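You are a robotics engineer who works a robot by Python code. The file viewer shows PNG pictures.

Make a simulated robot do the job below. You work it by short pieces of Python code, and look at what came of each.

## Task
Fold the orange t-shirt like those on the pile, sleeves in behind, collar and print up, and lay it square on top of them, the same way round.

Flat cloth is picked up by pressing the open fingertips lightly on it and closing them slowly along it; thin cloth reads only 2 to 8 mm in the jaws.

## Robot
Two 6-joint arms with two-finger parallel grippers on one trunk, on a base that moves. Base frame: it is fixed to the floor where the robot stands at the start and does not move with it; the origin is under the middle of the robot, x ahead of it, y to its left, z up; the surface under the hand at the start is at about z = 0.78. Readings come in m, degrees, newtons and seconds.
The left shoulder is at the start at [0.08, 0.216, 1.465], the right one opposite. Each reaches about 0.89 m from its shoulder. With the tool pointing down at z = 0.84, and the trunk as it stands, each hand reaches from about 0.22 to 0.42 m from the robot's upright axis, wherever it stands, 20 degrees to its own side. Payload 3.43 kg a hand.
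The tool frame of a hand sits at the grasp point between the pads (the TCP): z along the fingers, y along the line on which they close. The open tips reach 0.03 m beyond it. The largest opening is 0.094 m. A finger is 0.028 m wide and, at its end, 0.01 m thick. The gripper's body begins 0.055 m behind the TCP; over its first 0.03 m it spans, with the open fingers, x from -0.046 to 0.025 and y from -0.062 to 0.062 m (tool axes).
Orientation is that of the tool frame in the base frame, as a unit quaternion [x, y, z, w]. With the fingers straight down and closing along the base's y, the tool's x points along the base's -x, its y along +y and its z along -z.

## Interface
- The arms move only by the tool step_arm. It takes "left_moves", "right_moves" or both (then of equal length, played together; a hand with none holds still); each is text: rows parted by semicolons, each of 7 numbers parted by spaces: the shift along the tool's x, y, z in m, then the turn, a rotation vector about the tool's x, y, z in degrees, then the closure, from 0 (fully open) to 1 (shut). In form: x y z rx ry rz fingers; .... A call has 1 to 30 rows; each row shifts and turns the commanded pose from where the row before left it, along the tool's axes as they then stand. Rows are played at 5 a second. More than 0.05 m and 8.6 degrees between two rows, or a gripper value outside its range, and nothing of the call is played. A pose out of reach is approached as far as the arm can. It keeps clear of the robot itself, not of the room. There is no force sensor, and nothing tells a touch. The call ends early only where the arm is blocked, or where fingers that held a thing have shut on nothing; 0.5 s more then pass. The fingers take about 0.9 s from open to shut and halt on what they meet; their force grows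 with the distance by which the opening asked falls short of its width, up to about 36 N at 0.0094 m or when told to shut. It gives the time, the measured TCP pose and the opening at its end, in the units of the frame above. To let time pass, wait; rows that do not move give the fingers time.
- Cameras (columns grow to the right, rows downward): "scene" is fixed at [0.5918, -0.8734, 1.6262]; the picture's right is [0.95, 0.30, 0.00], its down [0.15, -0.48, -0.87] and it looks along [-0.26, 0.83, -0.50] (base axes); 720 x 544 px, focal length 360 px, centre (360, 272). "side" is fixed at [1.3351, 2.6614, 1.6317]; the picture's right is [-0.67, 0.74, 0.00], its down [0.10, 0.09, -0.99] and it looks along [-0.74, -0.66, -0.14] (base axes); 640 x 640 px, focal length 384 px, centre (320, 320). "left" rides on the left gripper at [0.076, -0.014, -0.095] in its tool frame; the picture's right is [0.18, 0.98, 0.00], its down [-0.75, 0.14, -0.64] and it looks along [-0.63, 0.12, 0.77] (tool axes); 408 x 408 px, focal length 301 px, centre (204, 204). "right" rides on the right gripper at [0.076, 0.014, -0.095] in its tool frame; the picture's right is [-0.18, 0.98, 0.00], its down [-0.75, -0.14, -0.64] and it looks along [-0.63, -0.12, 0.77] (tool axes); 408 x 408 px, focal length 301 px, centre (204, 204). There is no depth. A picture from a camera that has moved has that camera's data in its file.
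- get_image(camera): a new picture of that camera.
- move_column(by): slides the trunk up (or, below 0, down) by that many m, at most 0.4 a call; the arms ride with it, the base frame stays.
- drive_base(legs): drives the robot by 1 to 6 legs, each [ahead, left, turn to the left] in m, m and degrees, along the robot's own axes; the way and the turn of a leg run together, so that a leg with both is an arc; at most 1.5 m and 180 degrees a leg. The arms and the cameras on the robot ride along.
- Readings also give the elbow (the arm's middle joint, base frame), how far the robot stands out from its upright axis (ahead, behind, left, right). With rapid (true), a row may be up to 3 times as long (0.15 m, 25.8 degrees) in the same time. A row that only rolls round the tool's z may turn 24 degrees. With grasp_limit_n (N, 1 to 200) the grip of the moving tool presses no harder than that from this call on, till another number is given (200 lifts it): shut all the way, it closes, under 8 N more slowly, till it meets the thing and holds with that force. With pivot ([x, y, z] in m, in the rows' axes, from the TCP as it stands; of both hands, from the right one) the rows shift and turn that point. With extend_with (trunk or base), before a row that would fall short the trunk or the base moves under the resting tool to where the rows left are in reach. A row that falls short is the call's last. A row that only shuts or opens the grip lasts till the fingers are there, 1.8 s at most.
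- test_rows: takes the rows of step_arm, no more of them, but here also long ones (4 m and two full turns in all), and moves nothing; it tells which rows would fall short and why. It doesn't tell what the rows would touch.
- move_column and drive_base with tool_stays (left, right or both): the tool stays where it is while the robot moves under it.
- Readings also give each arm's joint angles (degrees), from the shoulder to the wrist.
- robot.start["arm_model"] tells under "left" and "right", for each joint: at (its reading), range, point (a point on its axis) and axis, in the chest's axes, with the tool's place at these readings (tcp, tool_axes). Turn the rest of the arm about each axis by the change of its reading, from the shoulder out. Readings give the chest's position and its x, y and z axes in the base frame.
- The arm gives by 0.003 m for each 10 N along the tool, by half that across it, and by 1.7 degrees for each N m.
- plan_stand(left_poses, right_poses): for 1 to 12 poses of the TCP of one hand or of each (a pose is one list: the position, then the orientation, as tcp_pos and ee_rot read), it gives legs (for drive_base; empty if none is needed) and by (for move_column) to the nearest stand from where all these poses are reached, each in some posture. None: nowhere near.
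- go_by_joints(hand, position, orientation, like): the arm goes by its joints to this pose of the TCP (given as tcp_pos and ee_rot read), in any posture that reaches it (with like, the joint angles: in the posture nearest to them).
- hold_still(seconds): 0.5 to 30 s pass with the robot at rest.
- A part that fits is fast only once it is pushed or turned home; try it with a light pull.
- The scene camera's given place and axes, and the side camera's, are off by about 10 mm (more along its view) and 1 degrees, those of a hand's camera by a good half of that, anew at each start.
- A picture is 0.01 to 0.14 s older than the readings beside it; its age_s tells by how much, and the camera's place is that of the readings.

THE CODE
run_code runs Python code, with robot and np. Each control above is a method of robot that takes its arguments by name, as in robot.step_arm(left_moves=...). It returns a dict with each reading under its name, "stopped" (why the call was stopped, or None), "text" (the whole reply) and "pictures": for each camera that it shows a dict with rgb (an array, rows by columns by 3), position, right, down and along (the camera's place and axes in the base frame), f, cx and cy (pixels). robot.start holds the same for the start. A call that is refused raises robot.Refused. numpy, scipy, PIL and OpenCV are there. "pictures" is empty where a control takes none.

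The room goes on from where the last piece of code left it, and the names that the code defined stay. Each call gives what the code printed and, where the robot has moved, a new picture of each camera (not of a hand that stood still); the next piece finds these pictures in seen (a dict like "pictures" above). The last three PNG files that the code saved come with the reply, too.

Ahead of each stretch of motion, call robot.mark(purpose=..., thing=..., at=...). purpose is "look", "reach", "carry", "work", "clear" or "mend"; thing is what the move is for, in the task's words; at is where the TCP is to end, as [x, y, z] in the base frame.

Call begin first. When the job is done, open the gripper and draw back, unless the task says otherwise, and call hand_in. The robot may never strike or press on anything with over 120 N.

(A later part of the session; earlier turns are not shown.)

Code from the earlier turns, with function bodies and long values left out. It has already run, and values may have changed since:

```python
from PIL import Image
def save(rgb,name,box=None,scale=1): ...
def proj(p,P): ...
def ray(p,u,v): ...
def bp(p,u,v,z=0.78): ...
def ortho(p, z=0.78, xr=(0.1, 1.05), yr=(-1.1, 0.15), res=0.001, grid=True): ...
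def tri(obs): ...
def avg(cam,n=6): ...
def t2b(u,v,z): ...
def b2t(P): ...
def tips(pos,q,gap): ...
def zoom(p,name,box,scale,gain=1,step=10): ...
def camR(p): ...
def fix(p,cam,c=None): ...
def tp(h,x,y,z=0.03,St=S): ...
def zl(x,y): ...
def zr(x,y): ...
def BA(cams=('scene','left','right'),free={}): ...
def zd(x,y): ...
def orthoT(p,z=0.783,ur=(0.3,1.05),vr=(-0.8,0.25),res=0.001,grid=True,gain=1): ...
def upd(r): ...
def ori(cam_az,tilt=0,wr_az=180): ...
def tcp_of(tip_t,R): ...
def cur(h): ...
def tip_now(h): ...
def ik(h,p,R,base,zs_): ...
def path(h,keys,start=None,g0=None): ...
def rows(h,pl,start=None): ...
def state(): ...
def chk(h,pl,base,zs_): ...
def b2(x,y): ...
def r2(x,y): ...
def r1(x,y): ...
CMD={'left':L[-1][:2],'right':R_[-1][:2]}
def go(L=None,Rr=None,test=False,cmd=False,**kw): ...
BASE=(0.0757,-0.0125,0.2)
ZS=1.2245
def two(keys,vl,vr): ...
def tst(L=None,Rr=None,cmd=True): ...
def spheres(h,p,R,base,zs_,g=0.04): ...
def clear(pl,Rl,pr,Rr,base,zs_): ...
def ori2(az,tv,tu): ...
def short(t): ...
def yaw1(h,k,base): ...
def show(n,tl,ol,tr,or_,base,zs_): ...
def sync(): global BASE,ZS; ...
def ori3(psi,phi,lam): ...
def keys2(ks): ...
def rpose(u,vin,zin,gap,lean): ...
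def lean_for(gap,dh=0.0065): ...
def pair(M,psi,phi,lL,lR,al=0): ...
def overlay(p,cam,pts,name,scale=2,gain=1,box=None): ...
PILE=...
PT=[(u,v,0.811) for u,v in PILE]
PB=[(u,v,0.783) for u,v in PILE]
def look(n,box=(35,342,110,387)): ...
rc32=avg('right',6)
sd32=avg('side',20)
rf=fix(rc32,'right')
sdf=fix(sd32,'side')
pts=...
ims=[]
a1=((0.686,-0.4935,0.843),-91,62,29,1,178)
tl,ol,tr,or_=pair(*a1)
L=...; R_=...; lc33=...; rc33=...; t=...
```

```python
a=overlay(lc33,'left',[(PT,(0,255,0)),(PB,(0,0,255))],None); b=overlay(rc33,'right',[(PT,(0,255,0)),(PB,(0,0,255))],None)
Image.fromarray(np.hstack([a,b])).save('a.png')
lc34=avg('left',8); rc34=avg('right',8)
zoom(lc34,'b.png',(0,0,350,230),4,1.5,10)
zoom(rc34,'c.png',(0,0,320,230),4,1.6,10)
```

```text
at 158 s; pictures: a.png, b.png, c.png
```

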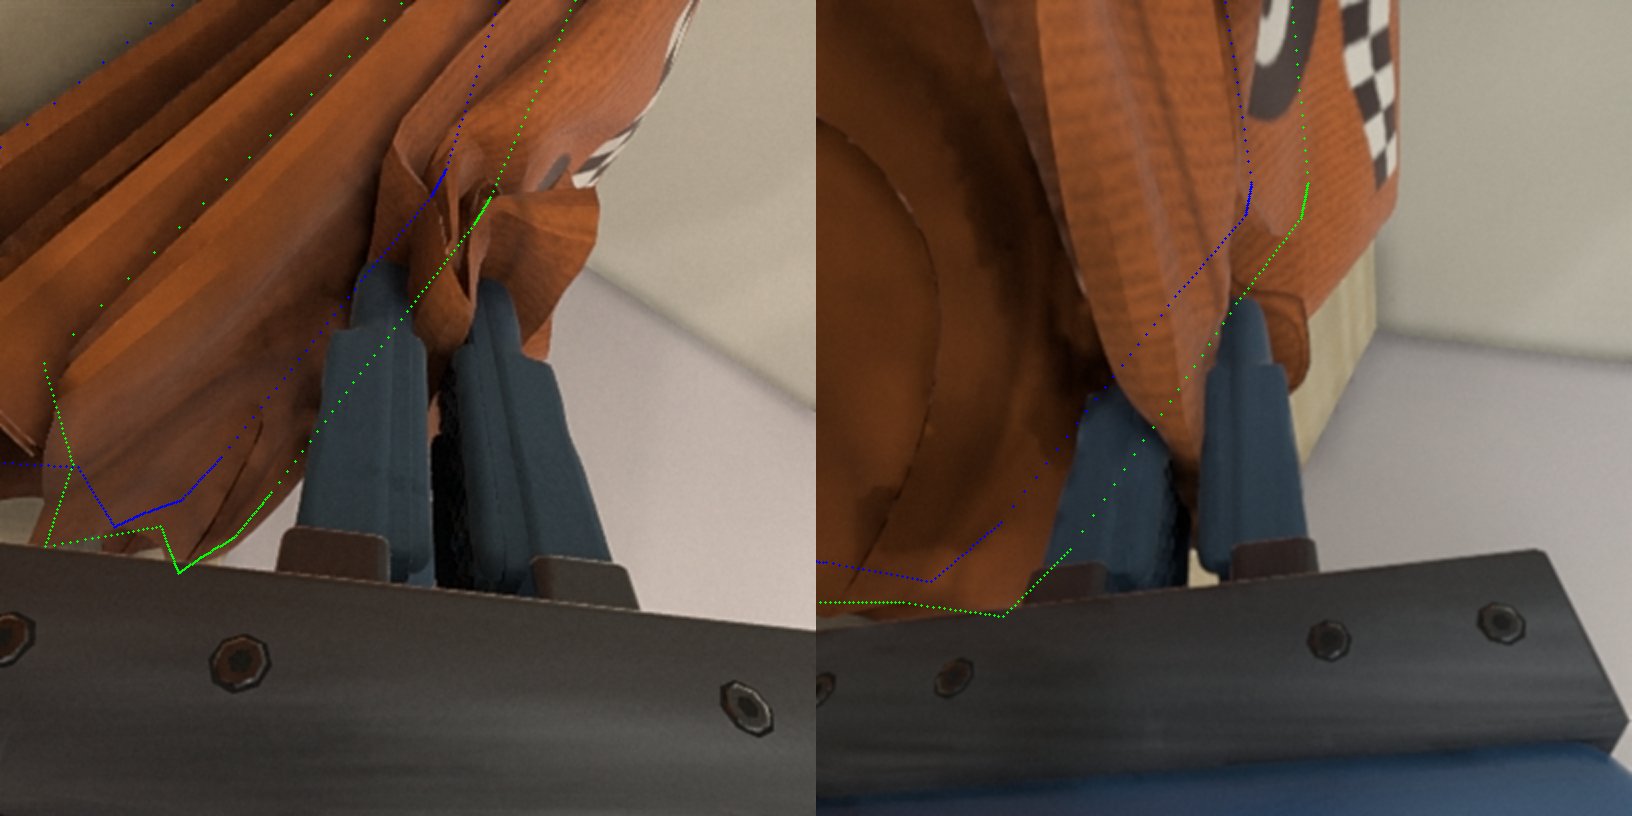

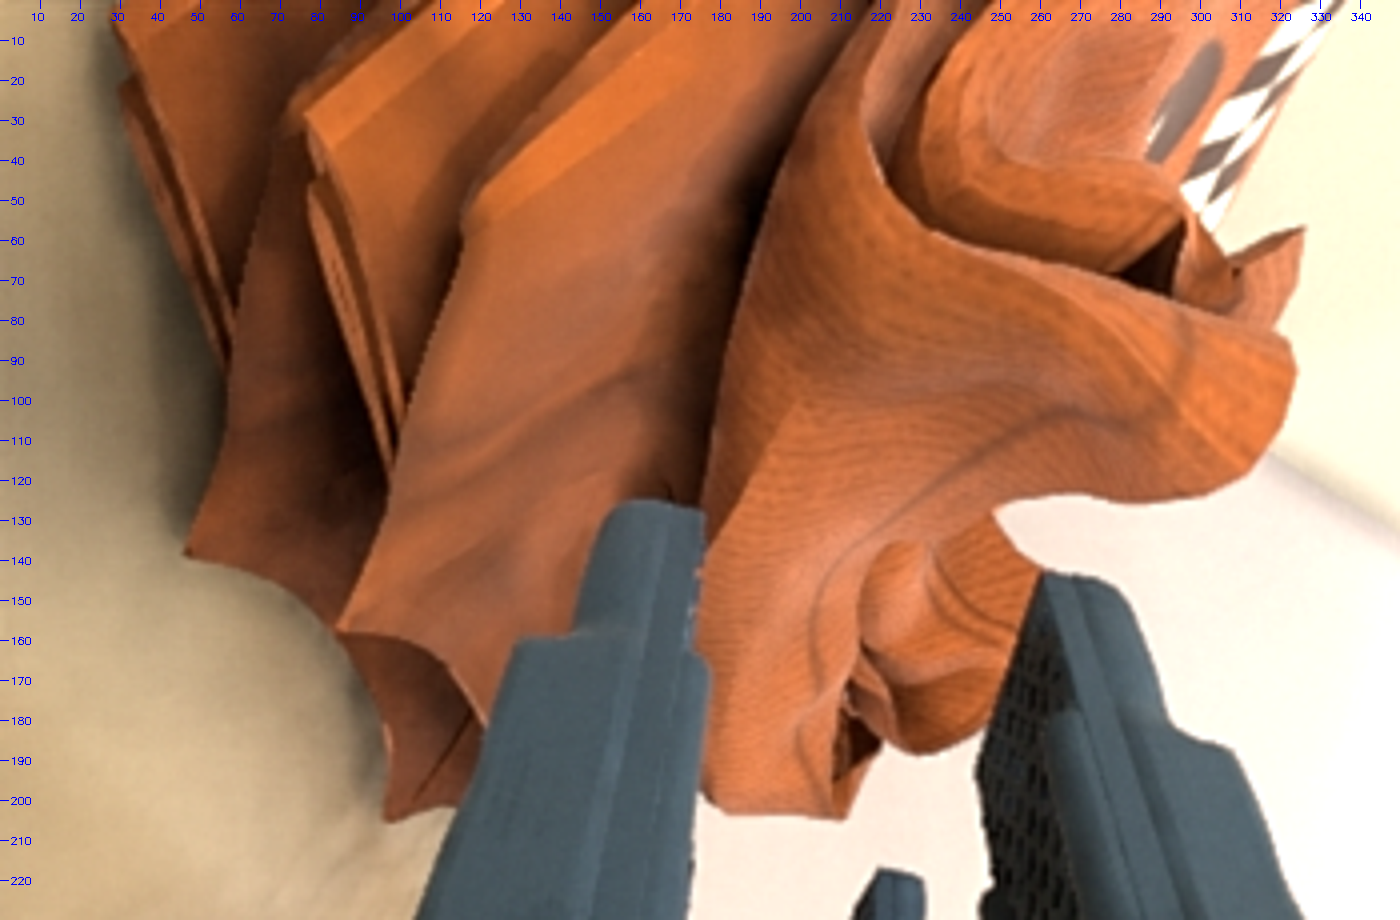

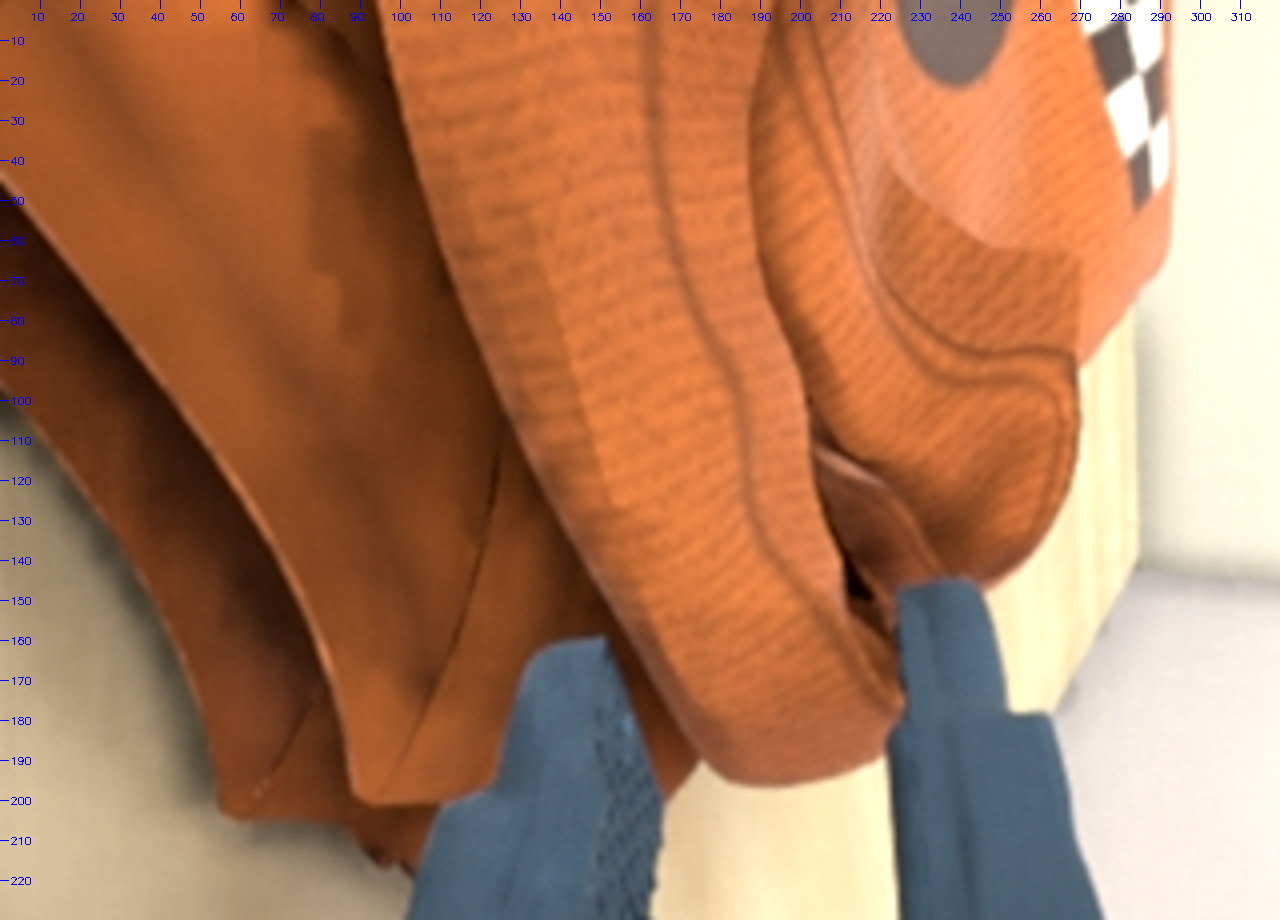

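```python
lf=fix(lc34,'left'); rf=fix(rc34,'right'); sd34=avg('side',20); sdf=fix(sd34,'side')
print('cams',b2t(lf['position']),b2t(rf['position']))
for nm,obs in [('pile right tip',[(lf,96.5,205.5),(rf,90,200)]),('hem right corner',[(lf,211,204),(rf,225,177)]),('wheel right end',[(lf,289,41),(rf,239,22)]),('collar r hump',[(lf,248,128),(rf,268,92)]),('collar r2',[(lf,226,188),(rf,246,146)])]:
    X,e=tri(obs); print(nm,np.round(b2t(X),4),e)
for nm,px in [('pile left tip',(84,157)),('low left tip',(46,138)),('pile left shoulder',(116,55))]:
    print(nm,[np.round(b2t(bp(lf,*px,z)),3).tolist() for z in (0.79,0.80,0.81)])
l33=fix(lc33,'left')
print('old left shoulder',[np.round(b2t(bp(l33,31,187,z)),3).tolist() for z in (0.79,0.80,0.81)])
def onv(p,u,v,vv):
    o=b2t(p['position']); d=b2t(ray(p,u,v)); return o+d*(vv-o[1])/d[1]
for nm,px in [('hem left corner',(322,85)),('hem left top',(300,124)),('collar left tip',(326,57)),('shoulder corner',(294,48)),('inner bend',(250,36)),('outer bend',(232,57)),('hem under',(190,60))]:
    print(nm,[np.round(onv(lf,*px,vv),3).tolist() for vv in (-0.40,-0.42,-0.44)])
zoom(sd34,'c.png',(45,352,105,388),16,1.7,5)
for t in [(0.66,-0.41,0.88),(0.64,-0.44,0.88),(0.66,-0.55,0.87),(0.62,-0.58,0.84)]: print(t,np.round(proj(sdf,t2b(*t))[0],1))
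```

```text
cams [ 0.5327 -0.3198  0.8745] [ 0.5134 -0.4614  0.9357]
pile right tip [ 0.5831 -0.5624  0.7904] [array([11.4, -4.1]), array([-15.6,   7.3])]
hem right corner [ 0.6356 -0.568   0.8616] [array([ 0.7, -0.1]), array([-1. ,  0.5])]
wheel right end [ 0.7801 -0.5144  0.828 ] [array([-12.9,   2.6]), array([11.8, -9.8])]
collar r hump [ 0.7215 -0.5571  0.8538] [array([6.4, 0.4]), array([-7.9,  3.3])]
collar r2 [ 0.6538 -0.5587  0.8665] [array([ 3.1, -0.1]), array([-4.3,  1.9])]
pile left tip [[0.58, -0.483, 0.79], [0.574, -0.463, 0.8], [0.569, -0.444, 0.81]]
low left tip [[0.566, -0.446, 0.79], [0.562, -0.431, 0.8], [0.558, -0.416, 0.81]]
pile left shoulder [[0.617, -0.435, 0.79], [0.607, -0.422, 0.8], [0.597, -0.408, 0.81]]
old left shoulder [[0.624, -0.439, 0.79], [0.623, -0.422, 0.8], [0.621, -0.404, 0.81]]
hem left corner [[0.629, -0.4, 0.878], [0.653, -0.42, 0.879], [0.677, -0.44, 0.88]]
hem left top [[0.608, -0.4, 0.879], [0.627, -0.42, 0.88], [0.646, -0.44, 0.881]]
collar left tip [[0.643, -0.4, 0.874], [0.67, -0.42, 0.873], [0.697, -0.44, 0.873]]
shoulder corner [[0.638, -0.4, 0.862], [0.664, -0.42, 0.859], [0.69, -0.44, 0.855]]
inner bend [[0.631, -0.4, 0.846], [0.655, -0.42, 0.839], [0.68, -0.44, 0.832]]
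outer bend [[0.617, -0.4, 0.846], [0.638, -0.42, 0.839], [0.66, -0.44, 0.832]]
hem under [[0.606, -0.4, 0.835], [0.624, -0.42, 0.826], [0.642, -0.44, 0.816]]
(0.66, -0.41, 0.88) [ 77.  364.7]
(0.64, -0.44, 0.88) [ 80.5 363.5]
(0.66, -0.55, 0.87) [ 79.  361.8]
(0.62, -0.58, 0.84) [ 85.5 364.1]
at 158 s; pictures: c.png
```

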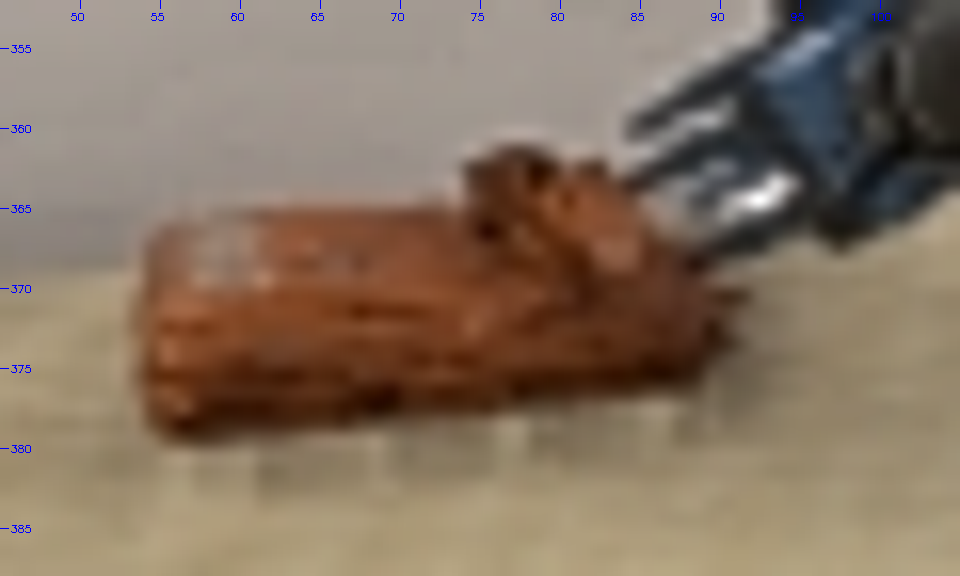

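```python
def two(keys):
    kl=[];kr=[]
    for n,(u,zl,zr,phi,lL,lR,g) in keys:
        kl.append((n,(u-0.004,VL,zl),ori3(-90,phi,lL),g)); kr.append((n,(u+0.004,VR,zr),ori3(-90,phi,lR),g))
    return path('left',kl,start=CMD['left']),path('right',kr,start=CMD['right'])
VL,VR=-0.432,-0.553
for phi in (16,20,24):
    for lL,lR in ((29,1),(33,5)):
        for u in (0.728,0.56):
            show(f'{phi} {lL} {u}',(u-0.004,VL,0.858),ori3(-90,phi,lL),(u+0.004,VR,0.853),ori3(-90,phi,lR),BASE,ZS)
```

```text
16 29 0.728 clear 0.024 (29,31)  L D 0.657 wp 61 yaw -23 E [ 0.449 -0.085  1.04 ] | R D 0.693 wp 64 yaw -3 E [ 0.379 -0.406  1.146]
16 29 0.56 clear 0.024 (29,31)  L D 0.56 wp 78 yaw -36 E [ 0.35  -0.058  0.943] | R D 0.552 wp 100 yaw -11 E [ 0.258 -0.384  0.948]
16 33 0.728 clear 0.021 (29,31)  L D 0.651 wp 60 yaw -22 E [ 0.448 -0.075  1.026] | R D 0.687 wp 61 yaw -1 E [ 0.382 -0.399  1.145]
16 33 0.56 clear 0.021 (29,31)  L D 0.552 wp 75 yaw -35 E [ 0.348 -0.047  0.934] | R D 0.543 wp 99 yaw -9 E [ 0.256 -0.375  0.942]
20 29 0.728 clear 0.024 (29,31)  L D 0.649 wp 60 yaw -24 E [ 0.44  -0.082  1.026] | R D 0.681 wp 66 yaw -3 E [ 0.368 -0.405  1.108]
20 29 0.56 clear 0.024 (29,31)  L D 0.555 wp 76 yaw -38 E [ 0.343 -0.055  0.938] | R D 0.541 wp 98 yaw -12 E [ 0.247 -0.381  0.938]
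20 33 0.728 clear 0.021 (29,31)  L D 0.643 wp 59 yaw -23 E [ 0.438 -0.072  1.014] | R D 0.674 wp 68 yaw -2 E [ 0.364 -0.394  1.084]
20 33 0.56 clear 0.021 (29,31)  L D 0.547 wp 73 yaw -37 E [ 0.341 -0.044  0.929] | R D 0.532 wp 96 yaw -10 E [ 0.245 -0.373  0.933]
24 29 0.728 clear 0.024 (29,31)  L D 0.642 wp 59 yaw -25 E [ 0.431 -0.079  1.013] | R D 0.669 wp 68 yaw -4 E [ 0.353 -0.401  1.069]
24 29 0.56 clear 0.024 (29,31)  L D 0.551 wp 74 yaw -39 E [ 0.335 -0.052  0.933] | R D 0.53 wp 95 yaw -13 E [ 0.236 -0.378  0.93 ]
24 33 0.728 clear 0.020 (29,31)  L D 0.636 wp 57 yaw -24 E [ 0.43  -0.069  1.002] | R D 0.662 wp 68 yaw -2 E [ 0.35  -0.391  1.055]
24 33 0.56 clear 0.020 (29,31)  L D 0.543 wp 71 yaw -38 E [ 0.334 -0.041  0.925] | R D 0.522 wp 94 yaw -11 E [ 0.234 -0.369  0.925]
at 158 s; pictures: none, as the robot has not moved
```

```python
L,R_=two([(4,(0.607,0.905,0.903,52,29,1,0.72)),(5,(0.668,0.928,0.925,35,31,3,0.88)),(4,(0.722,0.902,0.898,24,33,5,0.97)),(4,(0.726,0.864,0.858,23,33,5,0.97))])
t=tst(L,R_); print(t[:300]); chk('right',R_,BASE,ZS); chk('left',L,BASE,ZS)
print([round(float(clear(a[0],a[1],b[0],b[1],BASE,ZS)[0]),3) for a,b in zip(L,R_)])
# lowest corner of the nearer finger along the way
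for (p,R,g) in L[::2]:
    w=0.094*(1-g)/2+0.01
    print(np.round([b2t(p+R.apply([0.014,s*w,0.03])) for s in(-1,1)],3).tolist())
if 'short' not in t:
    robot.mark(purpose='reach',thing='collar edge of the orange t-shirt',at=[round(float(x),3) for x in R_[-1][0]])
    go(L,R_,cmd=True)
    PT=[(u-0.024,v,0.813) for u,v in PILE]; PB=[(u-0.024,v,0.783) for u,v in PILE]
    look(35,(40,338,115,388))
```

```text
every row is in reach
right D 0.505 0.662 wp max 84 elbow zmin 0.891
left D 0.542 0.635 wp max 68 elbow zmin 0.911
[0.017, 0.02, 0.022, 0.023, 0.023, 0.023, 0.022, 0.022, 0.022, 0.022, 0.021, 0.021, 0.021, 0.021, 0.021, 0.02, 0.02]
[[0.593, -0.423, 0.847], [0.62, -0.424, 0.893]]
[[0.593, -0.42, 0.873], [0.622, -0.42, 0.913]]
[[0.599, -0.42, 0.891], [0.628, -0.42, 0.923]]
[[0.625, -0.42, 0.905], [0.652, -0.42, 0.93]]
[[0.655, -0.42, 0.913], [0.681, -0.42, 0.931]]
[[0.688, -0.42, 0.906], [0.712, -0.42, 0.919]]
[[0.711, -0.42, 0.89], [0.732, -0.42, 0.9]]
[[0.714, -0.42, 0.873], [0.734, -0.42, 0.882]]
[[0.714, -0.42, 0.853], [0.735, -0.42, 0.861]]
left 17 rows, max step 0.0193 m 3.4 deg
right 17 rows, max step 0.0194 m 3.4 deg
left tip [ 0.7216 -0.4317  0.8638] z [ 0.33 -0.54 -0.77] x [ 0.21  0.84 -0.5 ] gap 0.0036 [-23.7, 48.1, 0.0, 55.6, 7.9, -64.9, -50.2] elbow [ 0.429 -0.07   1.006]
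right tip [ 0.7292 -0.554   0.8573] z [ 0.39 -0.09 -0.92] x [ 0.03  1.   -0.08] gap 0.0027 [2.3, 58.6, 0.0, 39.8, 5.2, -75.6, 64.7] elbow [ 0.351 -0.393  1.064]
base [ 0.0732 -0.018 ] -23.800000000000004 chest [0.0586, -0.0422, 1.2206] out [0.84, 0.39, 0.37, 0.36] stopped None t 162.4
at 162 s; pictures: scene, right, left, side, a.png, b.png
```

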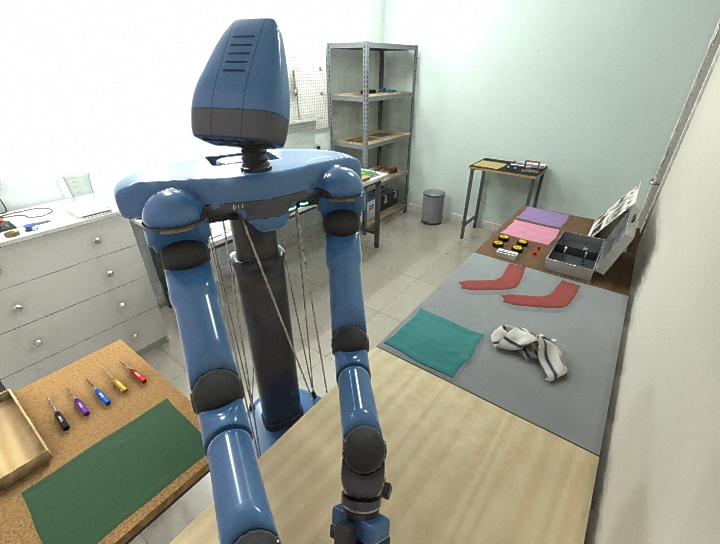

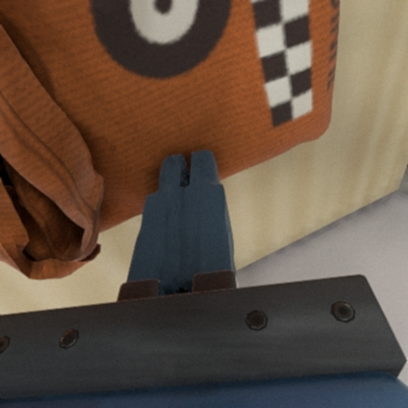

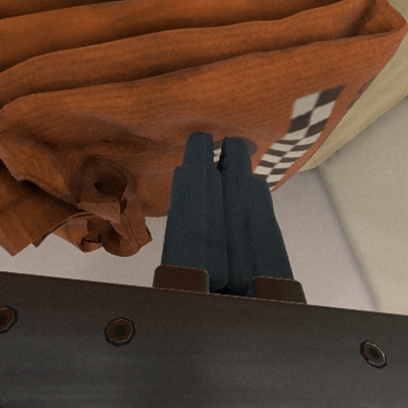

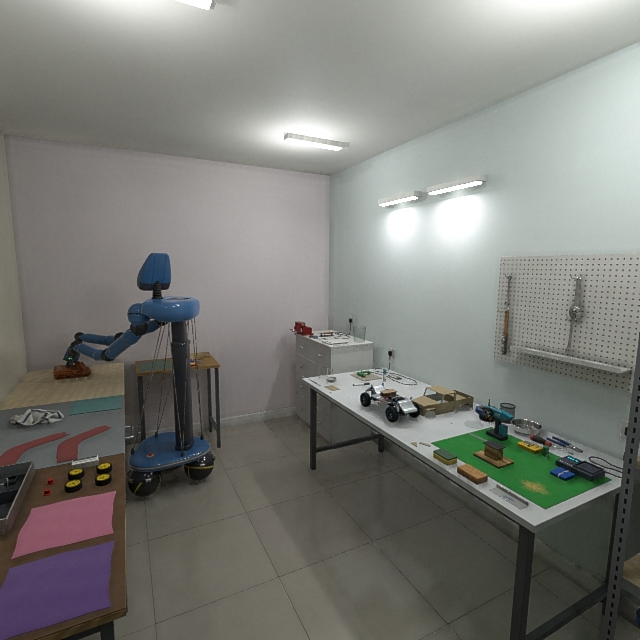

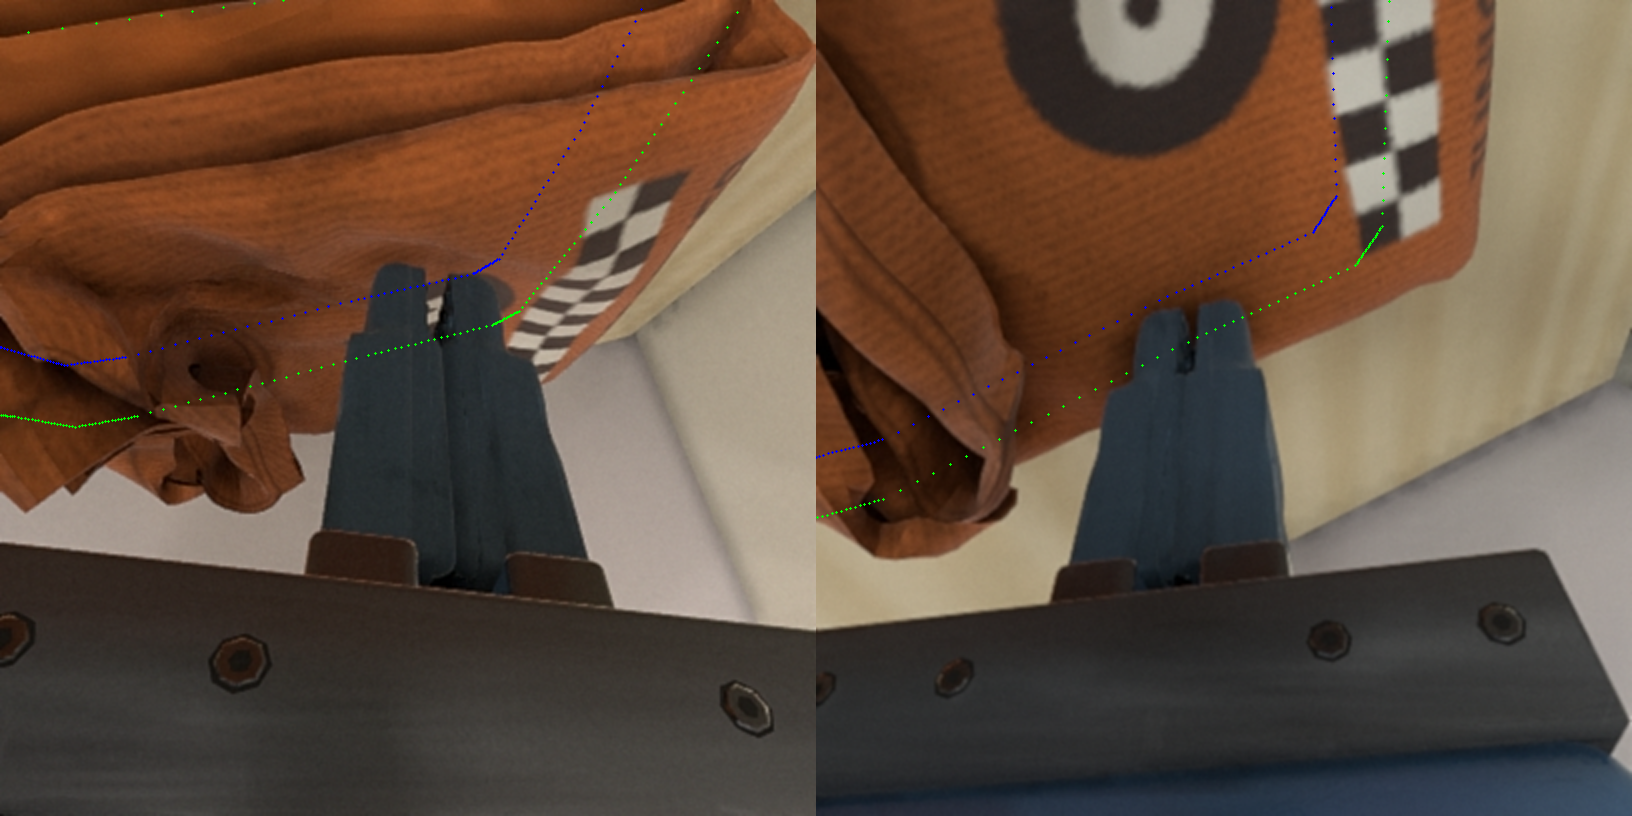

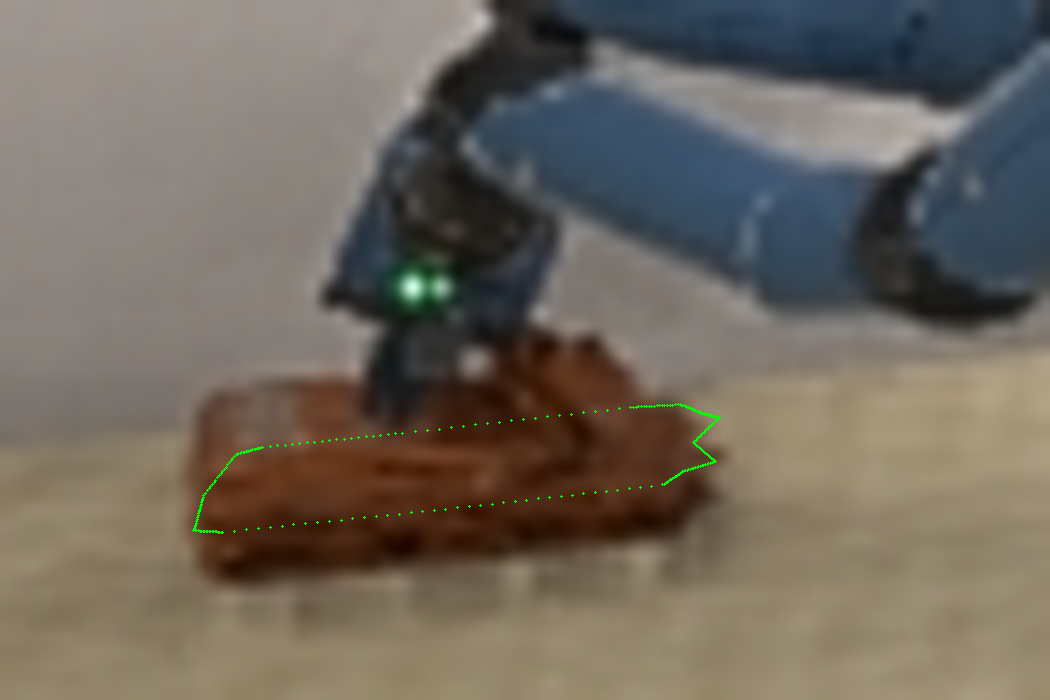

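```python
lc35=avg('left',8); rc35=avg('right',8)
l5=fix(lc35,'left'); r5=fix(rc35,'right'); r3=fix(rc33,'right'); r2_=fix(rc32,'right')
for nm,obs in [('band near right',[(r5,273.5,127),(rf,284,52)]),('band m',[(r5,291,99),(rf,287.5,33)]),('wheel right',[(r5,160,78),(rf,239,22)])]:
    X,e=tri(obs); print(nm,np.round(b2t(X),4),e)
zoom(lc35,'a.png',(0,80,220,280),5,1.9,10)
zoom(rc35,'b.png',(0,80,220,300),5,1.9,10)
Image.fromarray(orthoT(r5,0.845,(0.58,0.88),(-0.65,-0.4),0.0004,gain=1.3)).save('c.png')
```

```text
band near right [ 0.7784 -0.5458  0.8552] [array([-0.1, -0.5]), array([0.2, 0.3])]
band m [ 0.7889 -0.5343  0.8552] [array([-0.1, -0.3]), array([0.1, 0.2])]
wheel right [ 0.7315 -0.5096  0.8385] [array([0.1, 0.4]), array([-0.1, -0.3])]
at 162 s; pictures: a.png, b.png, c.png
```

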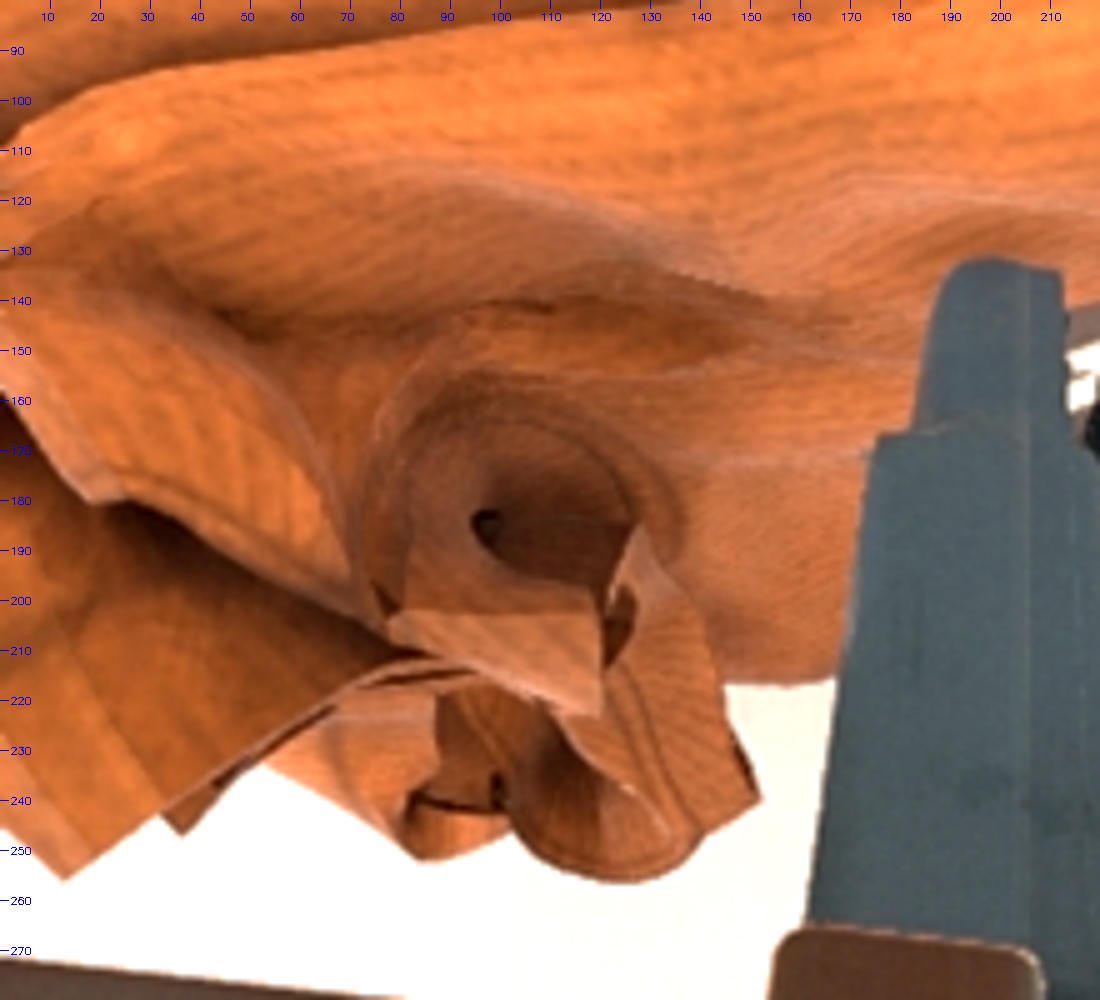

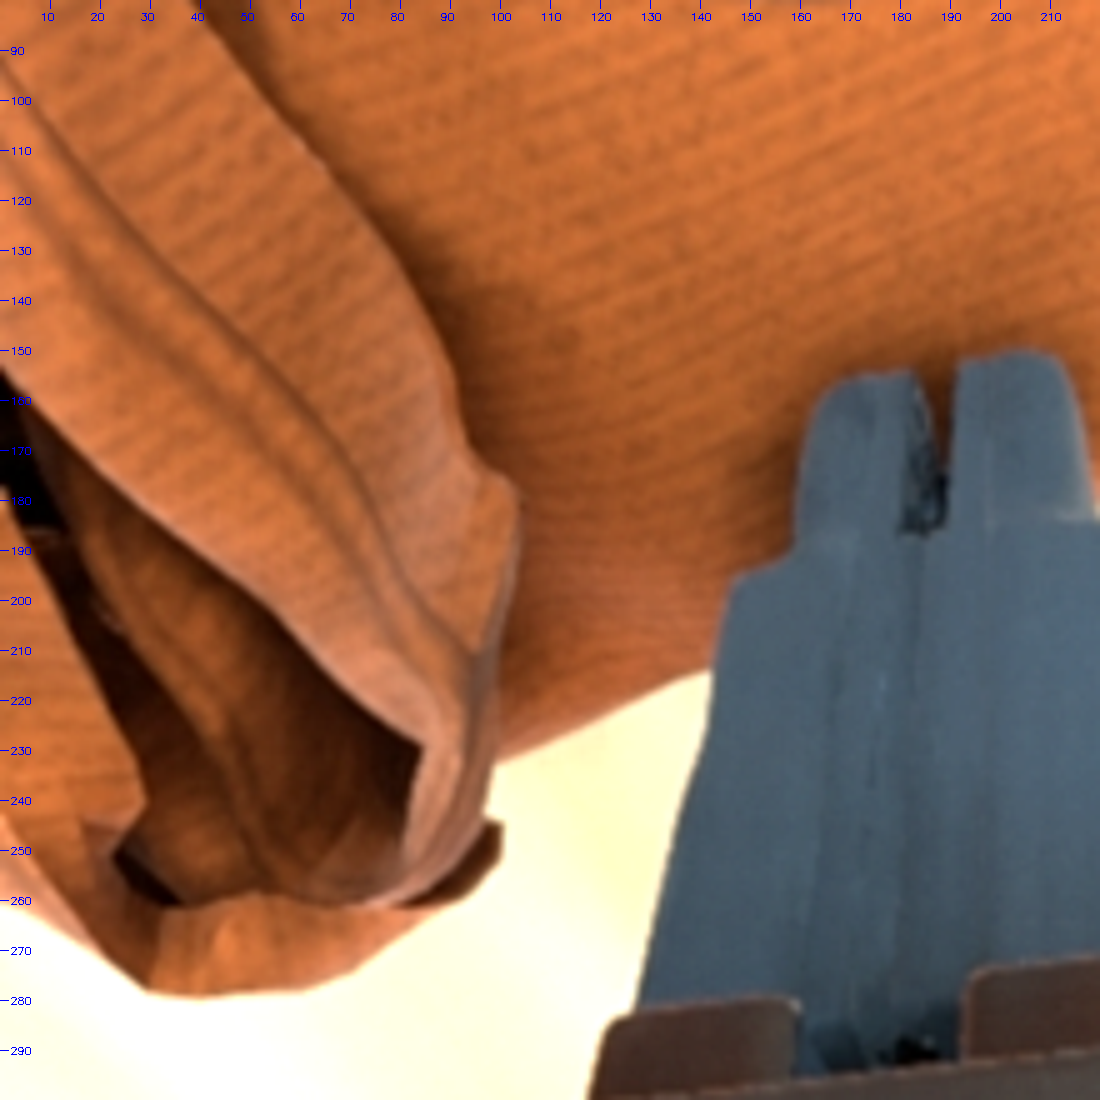

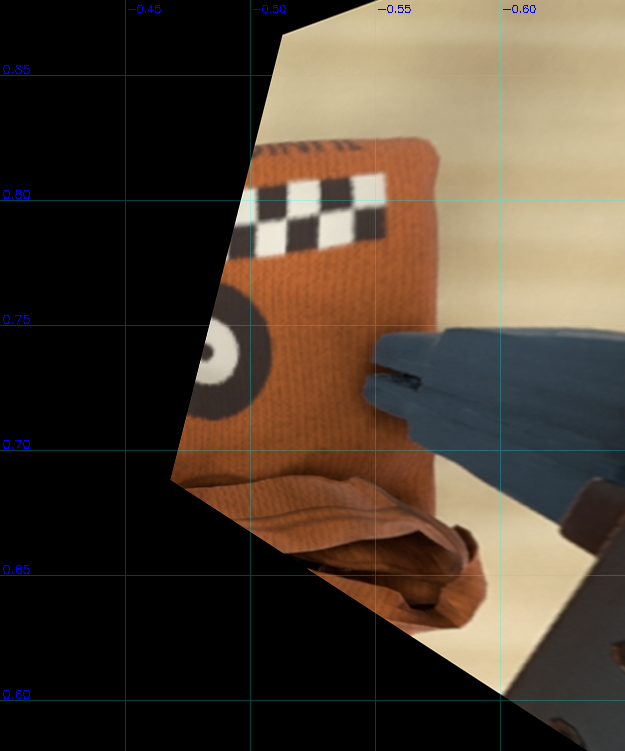

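```python
for nm,obs in [('collar right tip',[(r5,104,179),(l5,152,240)]),('collar right seam',[(r5,95,212),(l5,140,247)]),('collar left tip',[(l5,120,223),(lf,326,57)]),('left shoulder corner',[(l5,19,180),(lf,294,48)]),('left kink',[(l5,78,203),(lf,309,67)]),('hem left corner',[(l5,13,256),(lf,322,85)]),('rib mid',[(l5,127,184),(r5,38,80)]),('band near left',[(l5,295,101),(l33,345,8)])]:
    X,e=tri(obs); print(nm,np.round(b2t(X),4),e)
print('cams',b2t(l5['position']),b2t(r5['position']))
for nm,px in [('band nl',(295,101)),('band fl',(343,86)),('upper edge far',(400,32)),('upper edge mid',(200,65)),('upper edge near',(30,95)),('lower edge mid',(200,30)),('lower edge near',(30,63)),('pile edge',(100,8)),('silh right',(155,216))]:
    print(nm,[np.round(b2t(bp(l5,*px,z)),3).tolist() for z in (0.813,0.825,0.835,0.845,0.855)])
```

```text
collar right tip [ 0.6906 -0.5244  0.8736] [array([-5. ,  2.9]), array([ 2.8, -1.3])]
collar right seam [ 0.6813 -0.5369  0.874 ] [array([-4.6,  2.9]), array([ 2.6, -1.4])]
collar left tip [ 0.6752 -0.4252  0.8773] [array([ -0.8, -10.6]), array([5.2, 6.5])]
left shoulder corner [ 0.6481 -0.4088  0.8618] [array([-0.5, -4.8]), array([1.9, 3.3])]
left kink [ 0.6619 -0.423   0.87  ] [array([-0.1, -1.6]), array([0.7, 1.1])]
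hem left corner [ 0.6422 -0.4122  0.8826] [array([ -0.3, -12.8]), array([6.4, 7.1])]
rib mid [ 0.6833 -0.4942  0.8399] [array([ 3. , -1.2]), array([-5. ,  2.4])]
band near left [ 0.7508 -0.401   0.8551] [array([ 2.6, -7.9]), array([0.5, 8. ])]
cams [ 0.6798 -0.3098  0.9109] [ 0.704  -0.4581  0.9735]
band nl [[0.807, -0.479, 0.813], [0.792, -0.459, 0.825], [0.779, -0.441, 0.835], [0.766, -0.424, 0.845], [0.753, -0.407, 0.855]]
band fl [[0.842, -0.471, 0.813], [0.822, -0.451, 0.825], [0.806, -0.435, 0.835], [0.789, -0.418, 0.845], [0.772, -0.402, 0.855]]
upper edge far [[0.849, -0.426, 0.813], [0.828, -0.412, 0.825], [0.811, -0.4, 0.835], [0.794, -0.388, 0.845], [0.776, -0.376, 0.855]]
upper edge mid [[0.729, -0.43, 0.813], [0.723, -0.415, 0.825], [0.718, -0.403, 0.835], [0.713, -0.391, 0.845], [0.708, -0.378, 0.855]]
upper edge near [[0.65, -0.433, 0.813], [0.654, -0.418, 0.825], [0.657, -0.406, 0.835], [0.66, -0.393, 0.845], [0.663, -0.38, 0.855]]
lower edge mid [[0.725, -0.409, 0.813], [0.72, -0.397, 0.825], [0.715, -0.386, 0.835], [0.71, -0.376, 0.845], [0.706, -0.366, 0.855]]
lower edge near [[0.657, -0.415, 0.813], [0.659, -0.402, 0.825], [0.662, -0.392, 0.835], [0.664, -0.381, 0.845], [0.667, -0.37, 0.855]]
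pile edge [[0.687, -0.395, 0.813], [0.686, -0.384, 0.825], [0.685, -0.376, 0.835], [0.684, -0.367, 0.845], [0.684, -0.358, 0.855]]
silh right [[0.708, -0.704, 0.813], [0.704, -0.655, 0.825], [0.701, -0.615, 0.835], [0.699, -0.575, 0.845], [0.696, -0.535, 0.855]]
at 162 s; pictures: none, as the robot has not moved
```

```python
VR=-0.546
L,R_=two([(3,(0.709,0.858,0.854,21,33,5,0.97)),(3,(0.686,0.867,0.865,17,33,5,0.97)),(3,(0.660,0.872,0.869,15,33,5,0.97)),(3,(0.635,0.866,0.861,15,33,5,0.97))])
t=tst(L,R_); print(t[:300]); chk('right',R_,BASE,ZS); chk('left',L,BASE,ZS)
print([round(float(clear(a[0],a[1],b[0],b[1],BASE,ZS)[0]),3) for a,b in zip(L,R_)])
if 'short' not in t:
    robot.mark(purpose='work',thing='collar edge of the orange t-shirt',at=[round(float(x),3) for x in R_[-1][0]])
    go(L,R_,cmd=True)
    look(36,(40,338,115,388))
```

```text
every row is in reach
right D 0.604 0.659 wp max 92 elbow zmin 0.992
left D 0.592 0.634 wp max 72 elbow zmin 0.967
[0.017, 0.016, 0.015, 0.015, 0.016, 0.016, 0.016, 0.016, 0.016, 0.016, 0.015, 0.015]
left 12 rows, max step 0.0088 m 1.3 deg
right 12 rows, max step 0.0092 m 1.3 deg
left tip [ 0.6306 -0.4321  0.8661] z [ 0.22 -0.54 -0.81] x [ 0.13  0.84 -0.53] gap 0.0036 [-28.4, 40.4, 0.0, 72.2, 9.6, -78.0, -40.9] elbow [ 0.391 -0.062  0.969]
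right tip [ 0.6384 -0.5471  0.8609] z [ 0.26 -0.09 -0.96] x [ 0.02  1.   -0.08] gap 0.0027 [4.3, 45.8, 0.0, 67.8, 2.5, -97.9, 63.2] elbow [ 0.308 -0.382  0.995]
base [ 0.0732 -0.018 ] -23.800000000000004 chest [0.0584, -0.0422, 1.2206] out [0.76, 0.39, 0.37, 0.36] stopped None t 165.2
at 165 s; pictures: scene, right, left, side, a.png, b.png
```

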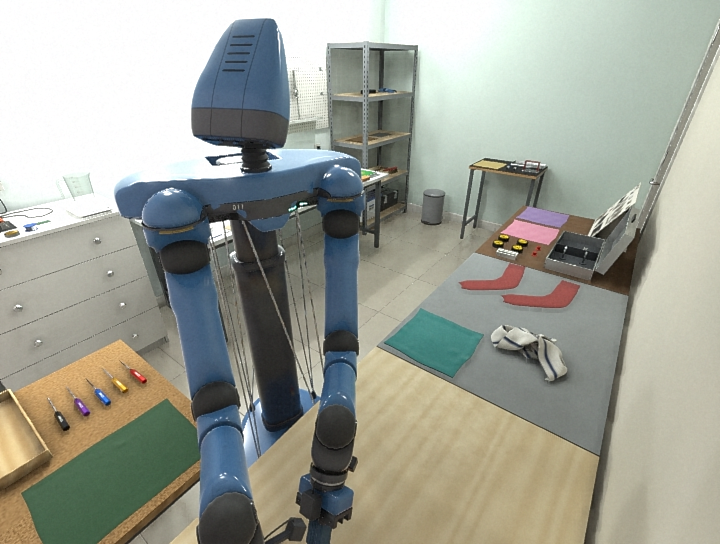

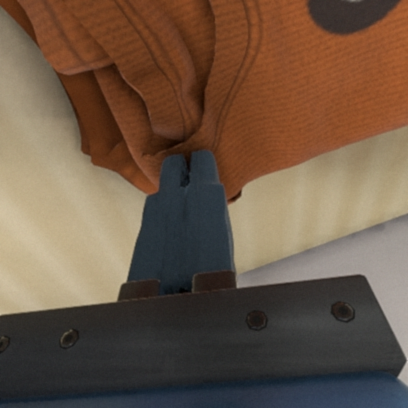

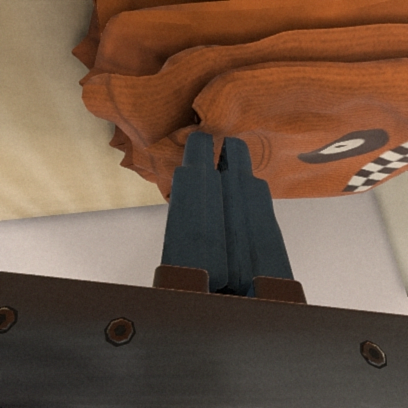

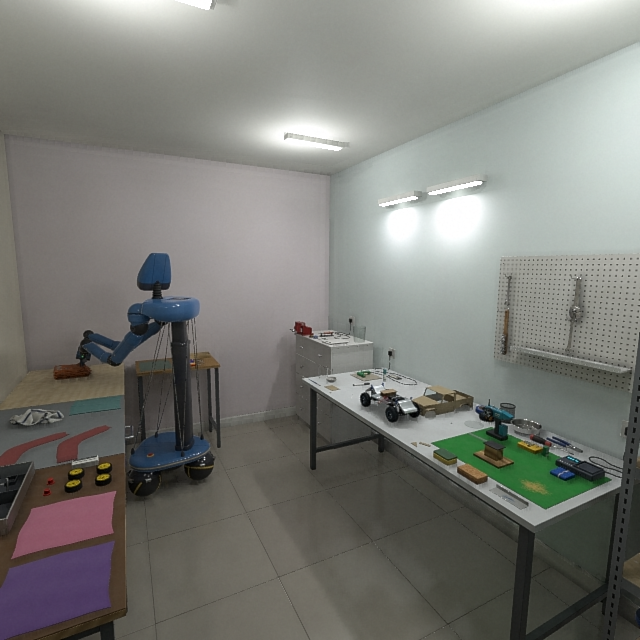

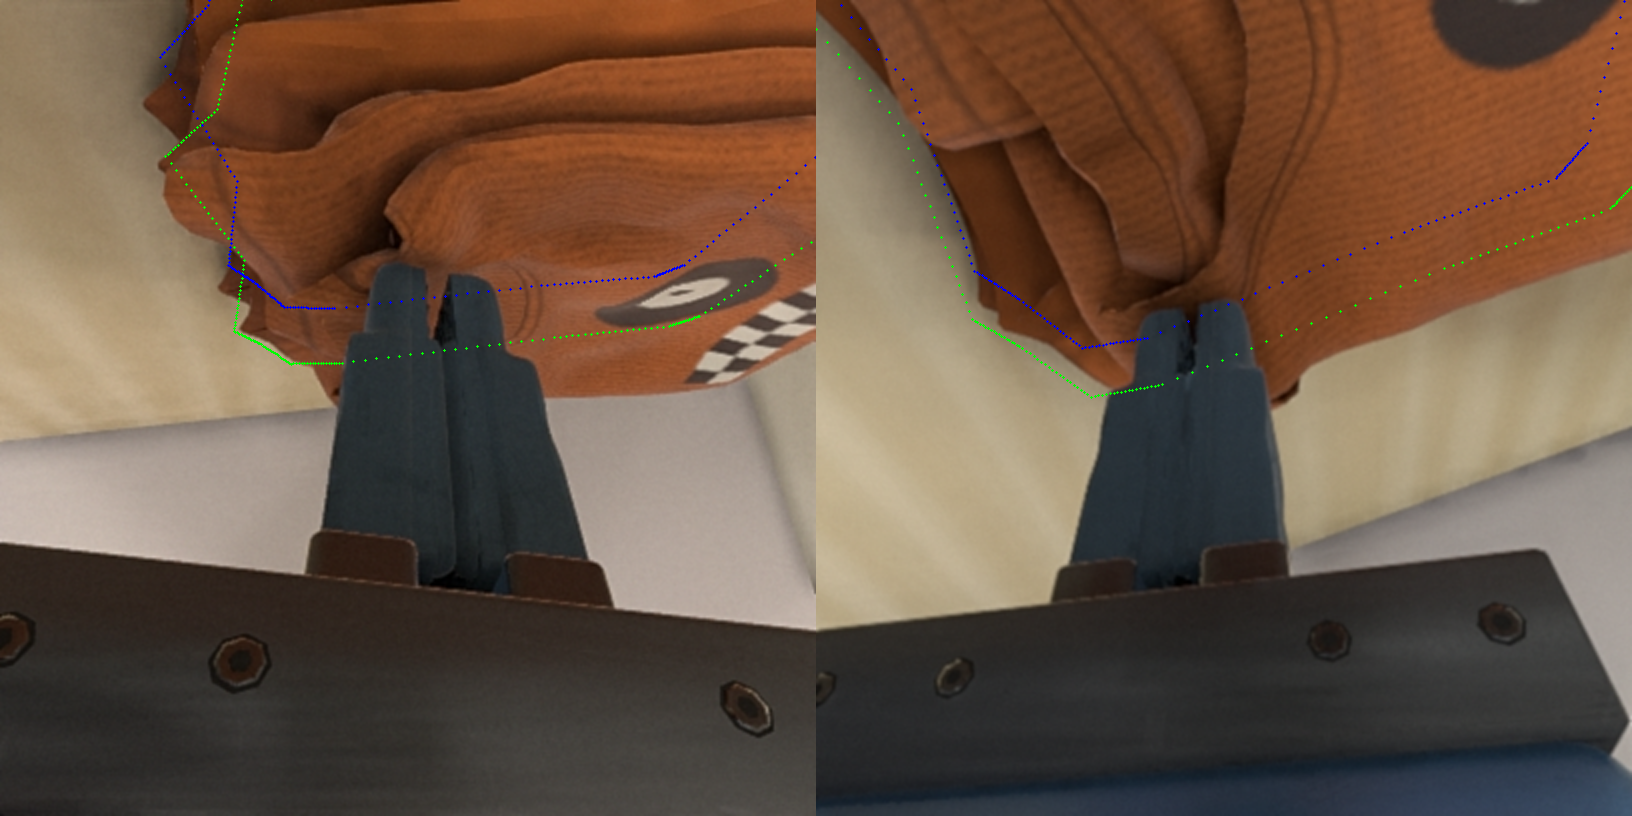

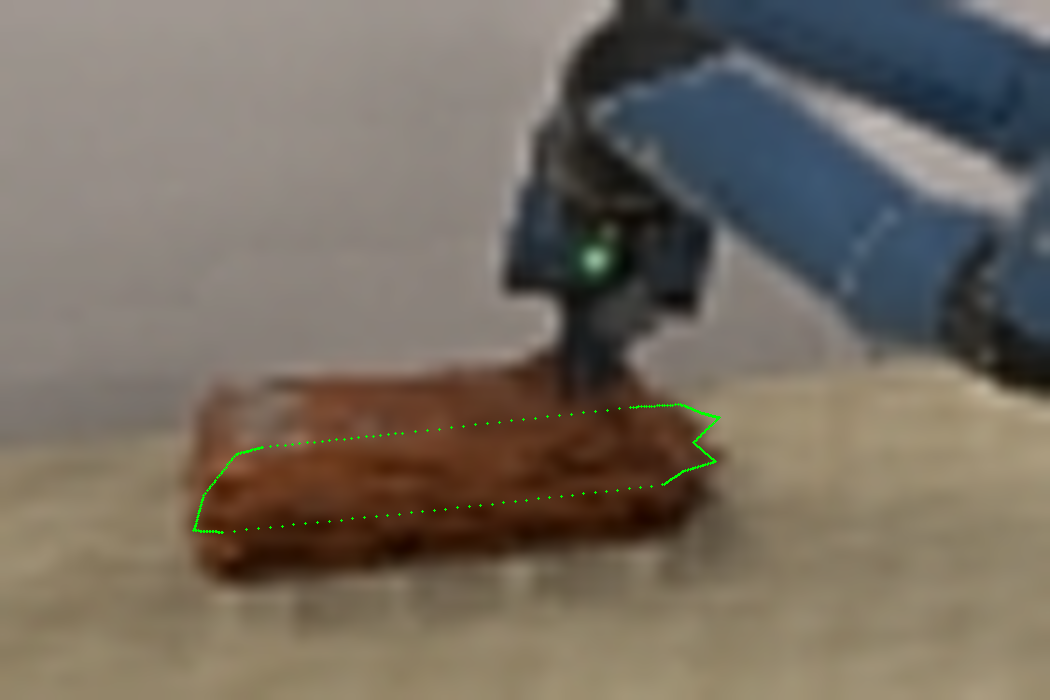

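```python
lc36=avg('left',8); rc36=avg('right',8); sd36=avg('side',20)
zoom(lc36,'a.png',(60,20,300,230),5,1.8,10)
zoom(rc36,'b.png',(20,0,290,230),4.5,1.8,10)
zoom(sd36,'c.png',(45,352,105,388),16,1.7,5)
l6=fix(lc36,'left'); r6=fix(rc36,'right')
print('cams',b2t(l6['position']),b2t(r6['position']))
for nm,obs in [('wheel right',[(r6,352,34),(l6,325,164)])]:
    X,e=tri(obs); print(nm,np.round(b2t(X),4),e)
for nm,px in [('corner',(241,195)),('corner2',(230,202)),('hem',(152,194))]:
    print(nm,[np.round(b2t(bp(r6,*px,z)),3).tolist() for z in (0.825,0.84,0.85,0.86,0.87)])
```

```text
cams [ 0.5958 -0.3102  0.9182] [ 0.6293 -0.4516  0.9796]
wheel right [ 0.7369 -0.5095  0.8402] [array([ 4.4, -2.3]), array([-2.7, -0.4])]
corner [[0.672, -0.606, 0.825], [0.668, -0.591, 0.84], [0.665, -0.581, 0.85], [0.663, -0.571, 0.86], [0.66, -0.561, 0.87]]
corner2 [[0.663, -0.609, 0.825], [0.66, -0.594, 0.84], [0.658, -0.583, 0.85], [0.656, -0.573, 0.86], [0.653, -0.563, 0.87]]
hem [[0.613, -0.578, 0.825], [0.614, -0.566, 0.84], [0.615, -0.558, 0.85], [0.617, -0.55, 0.86], [0.618, -0.541, 0.87]]
at 165 s; pictures: a.png, b.png, c.png
```

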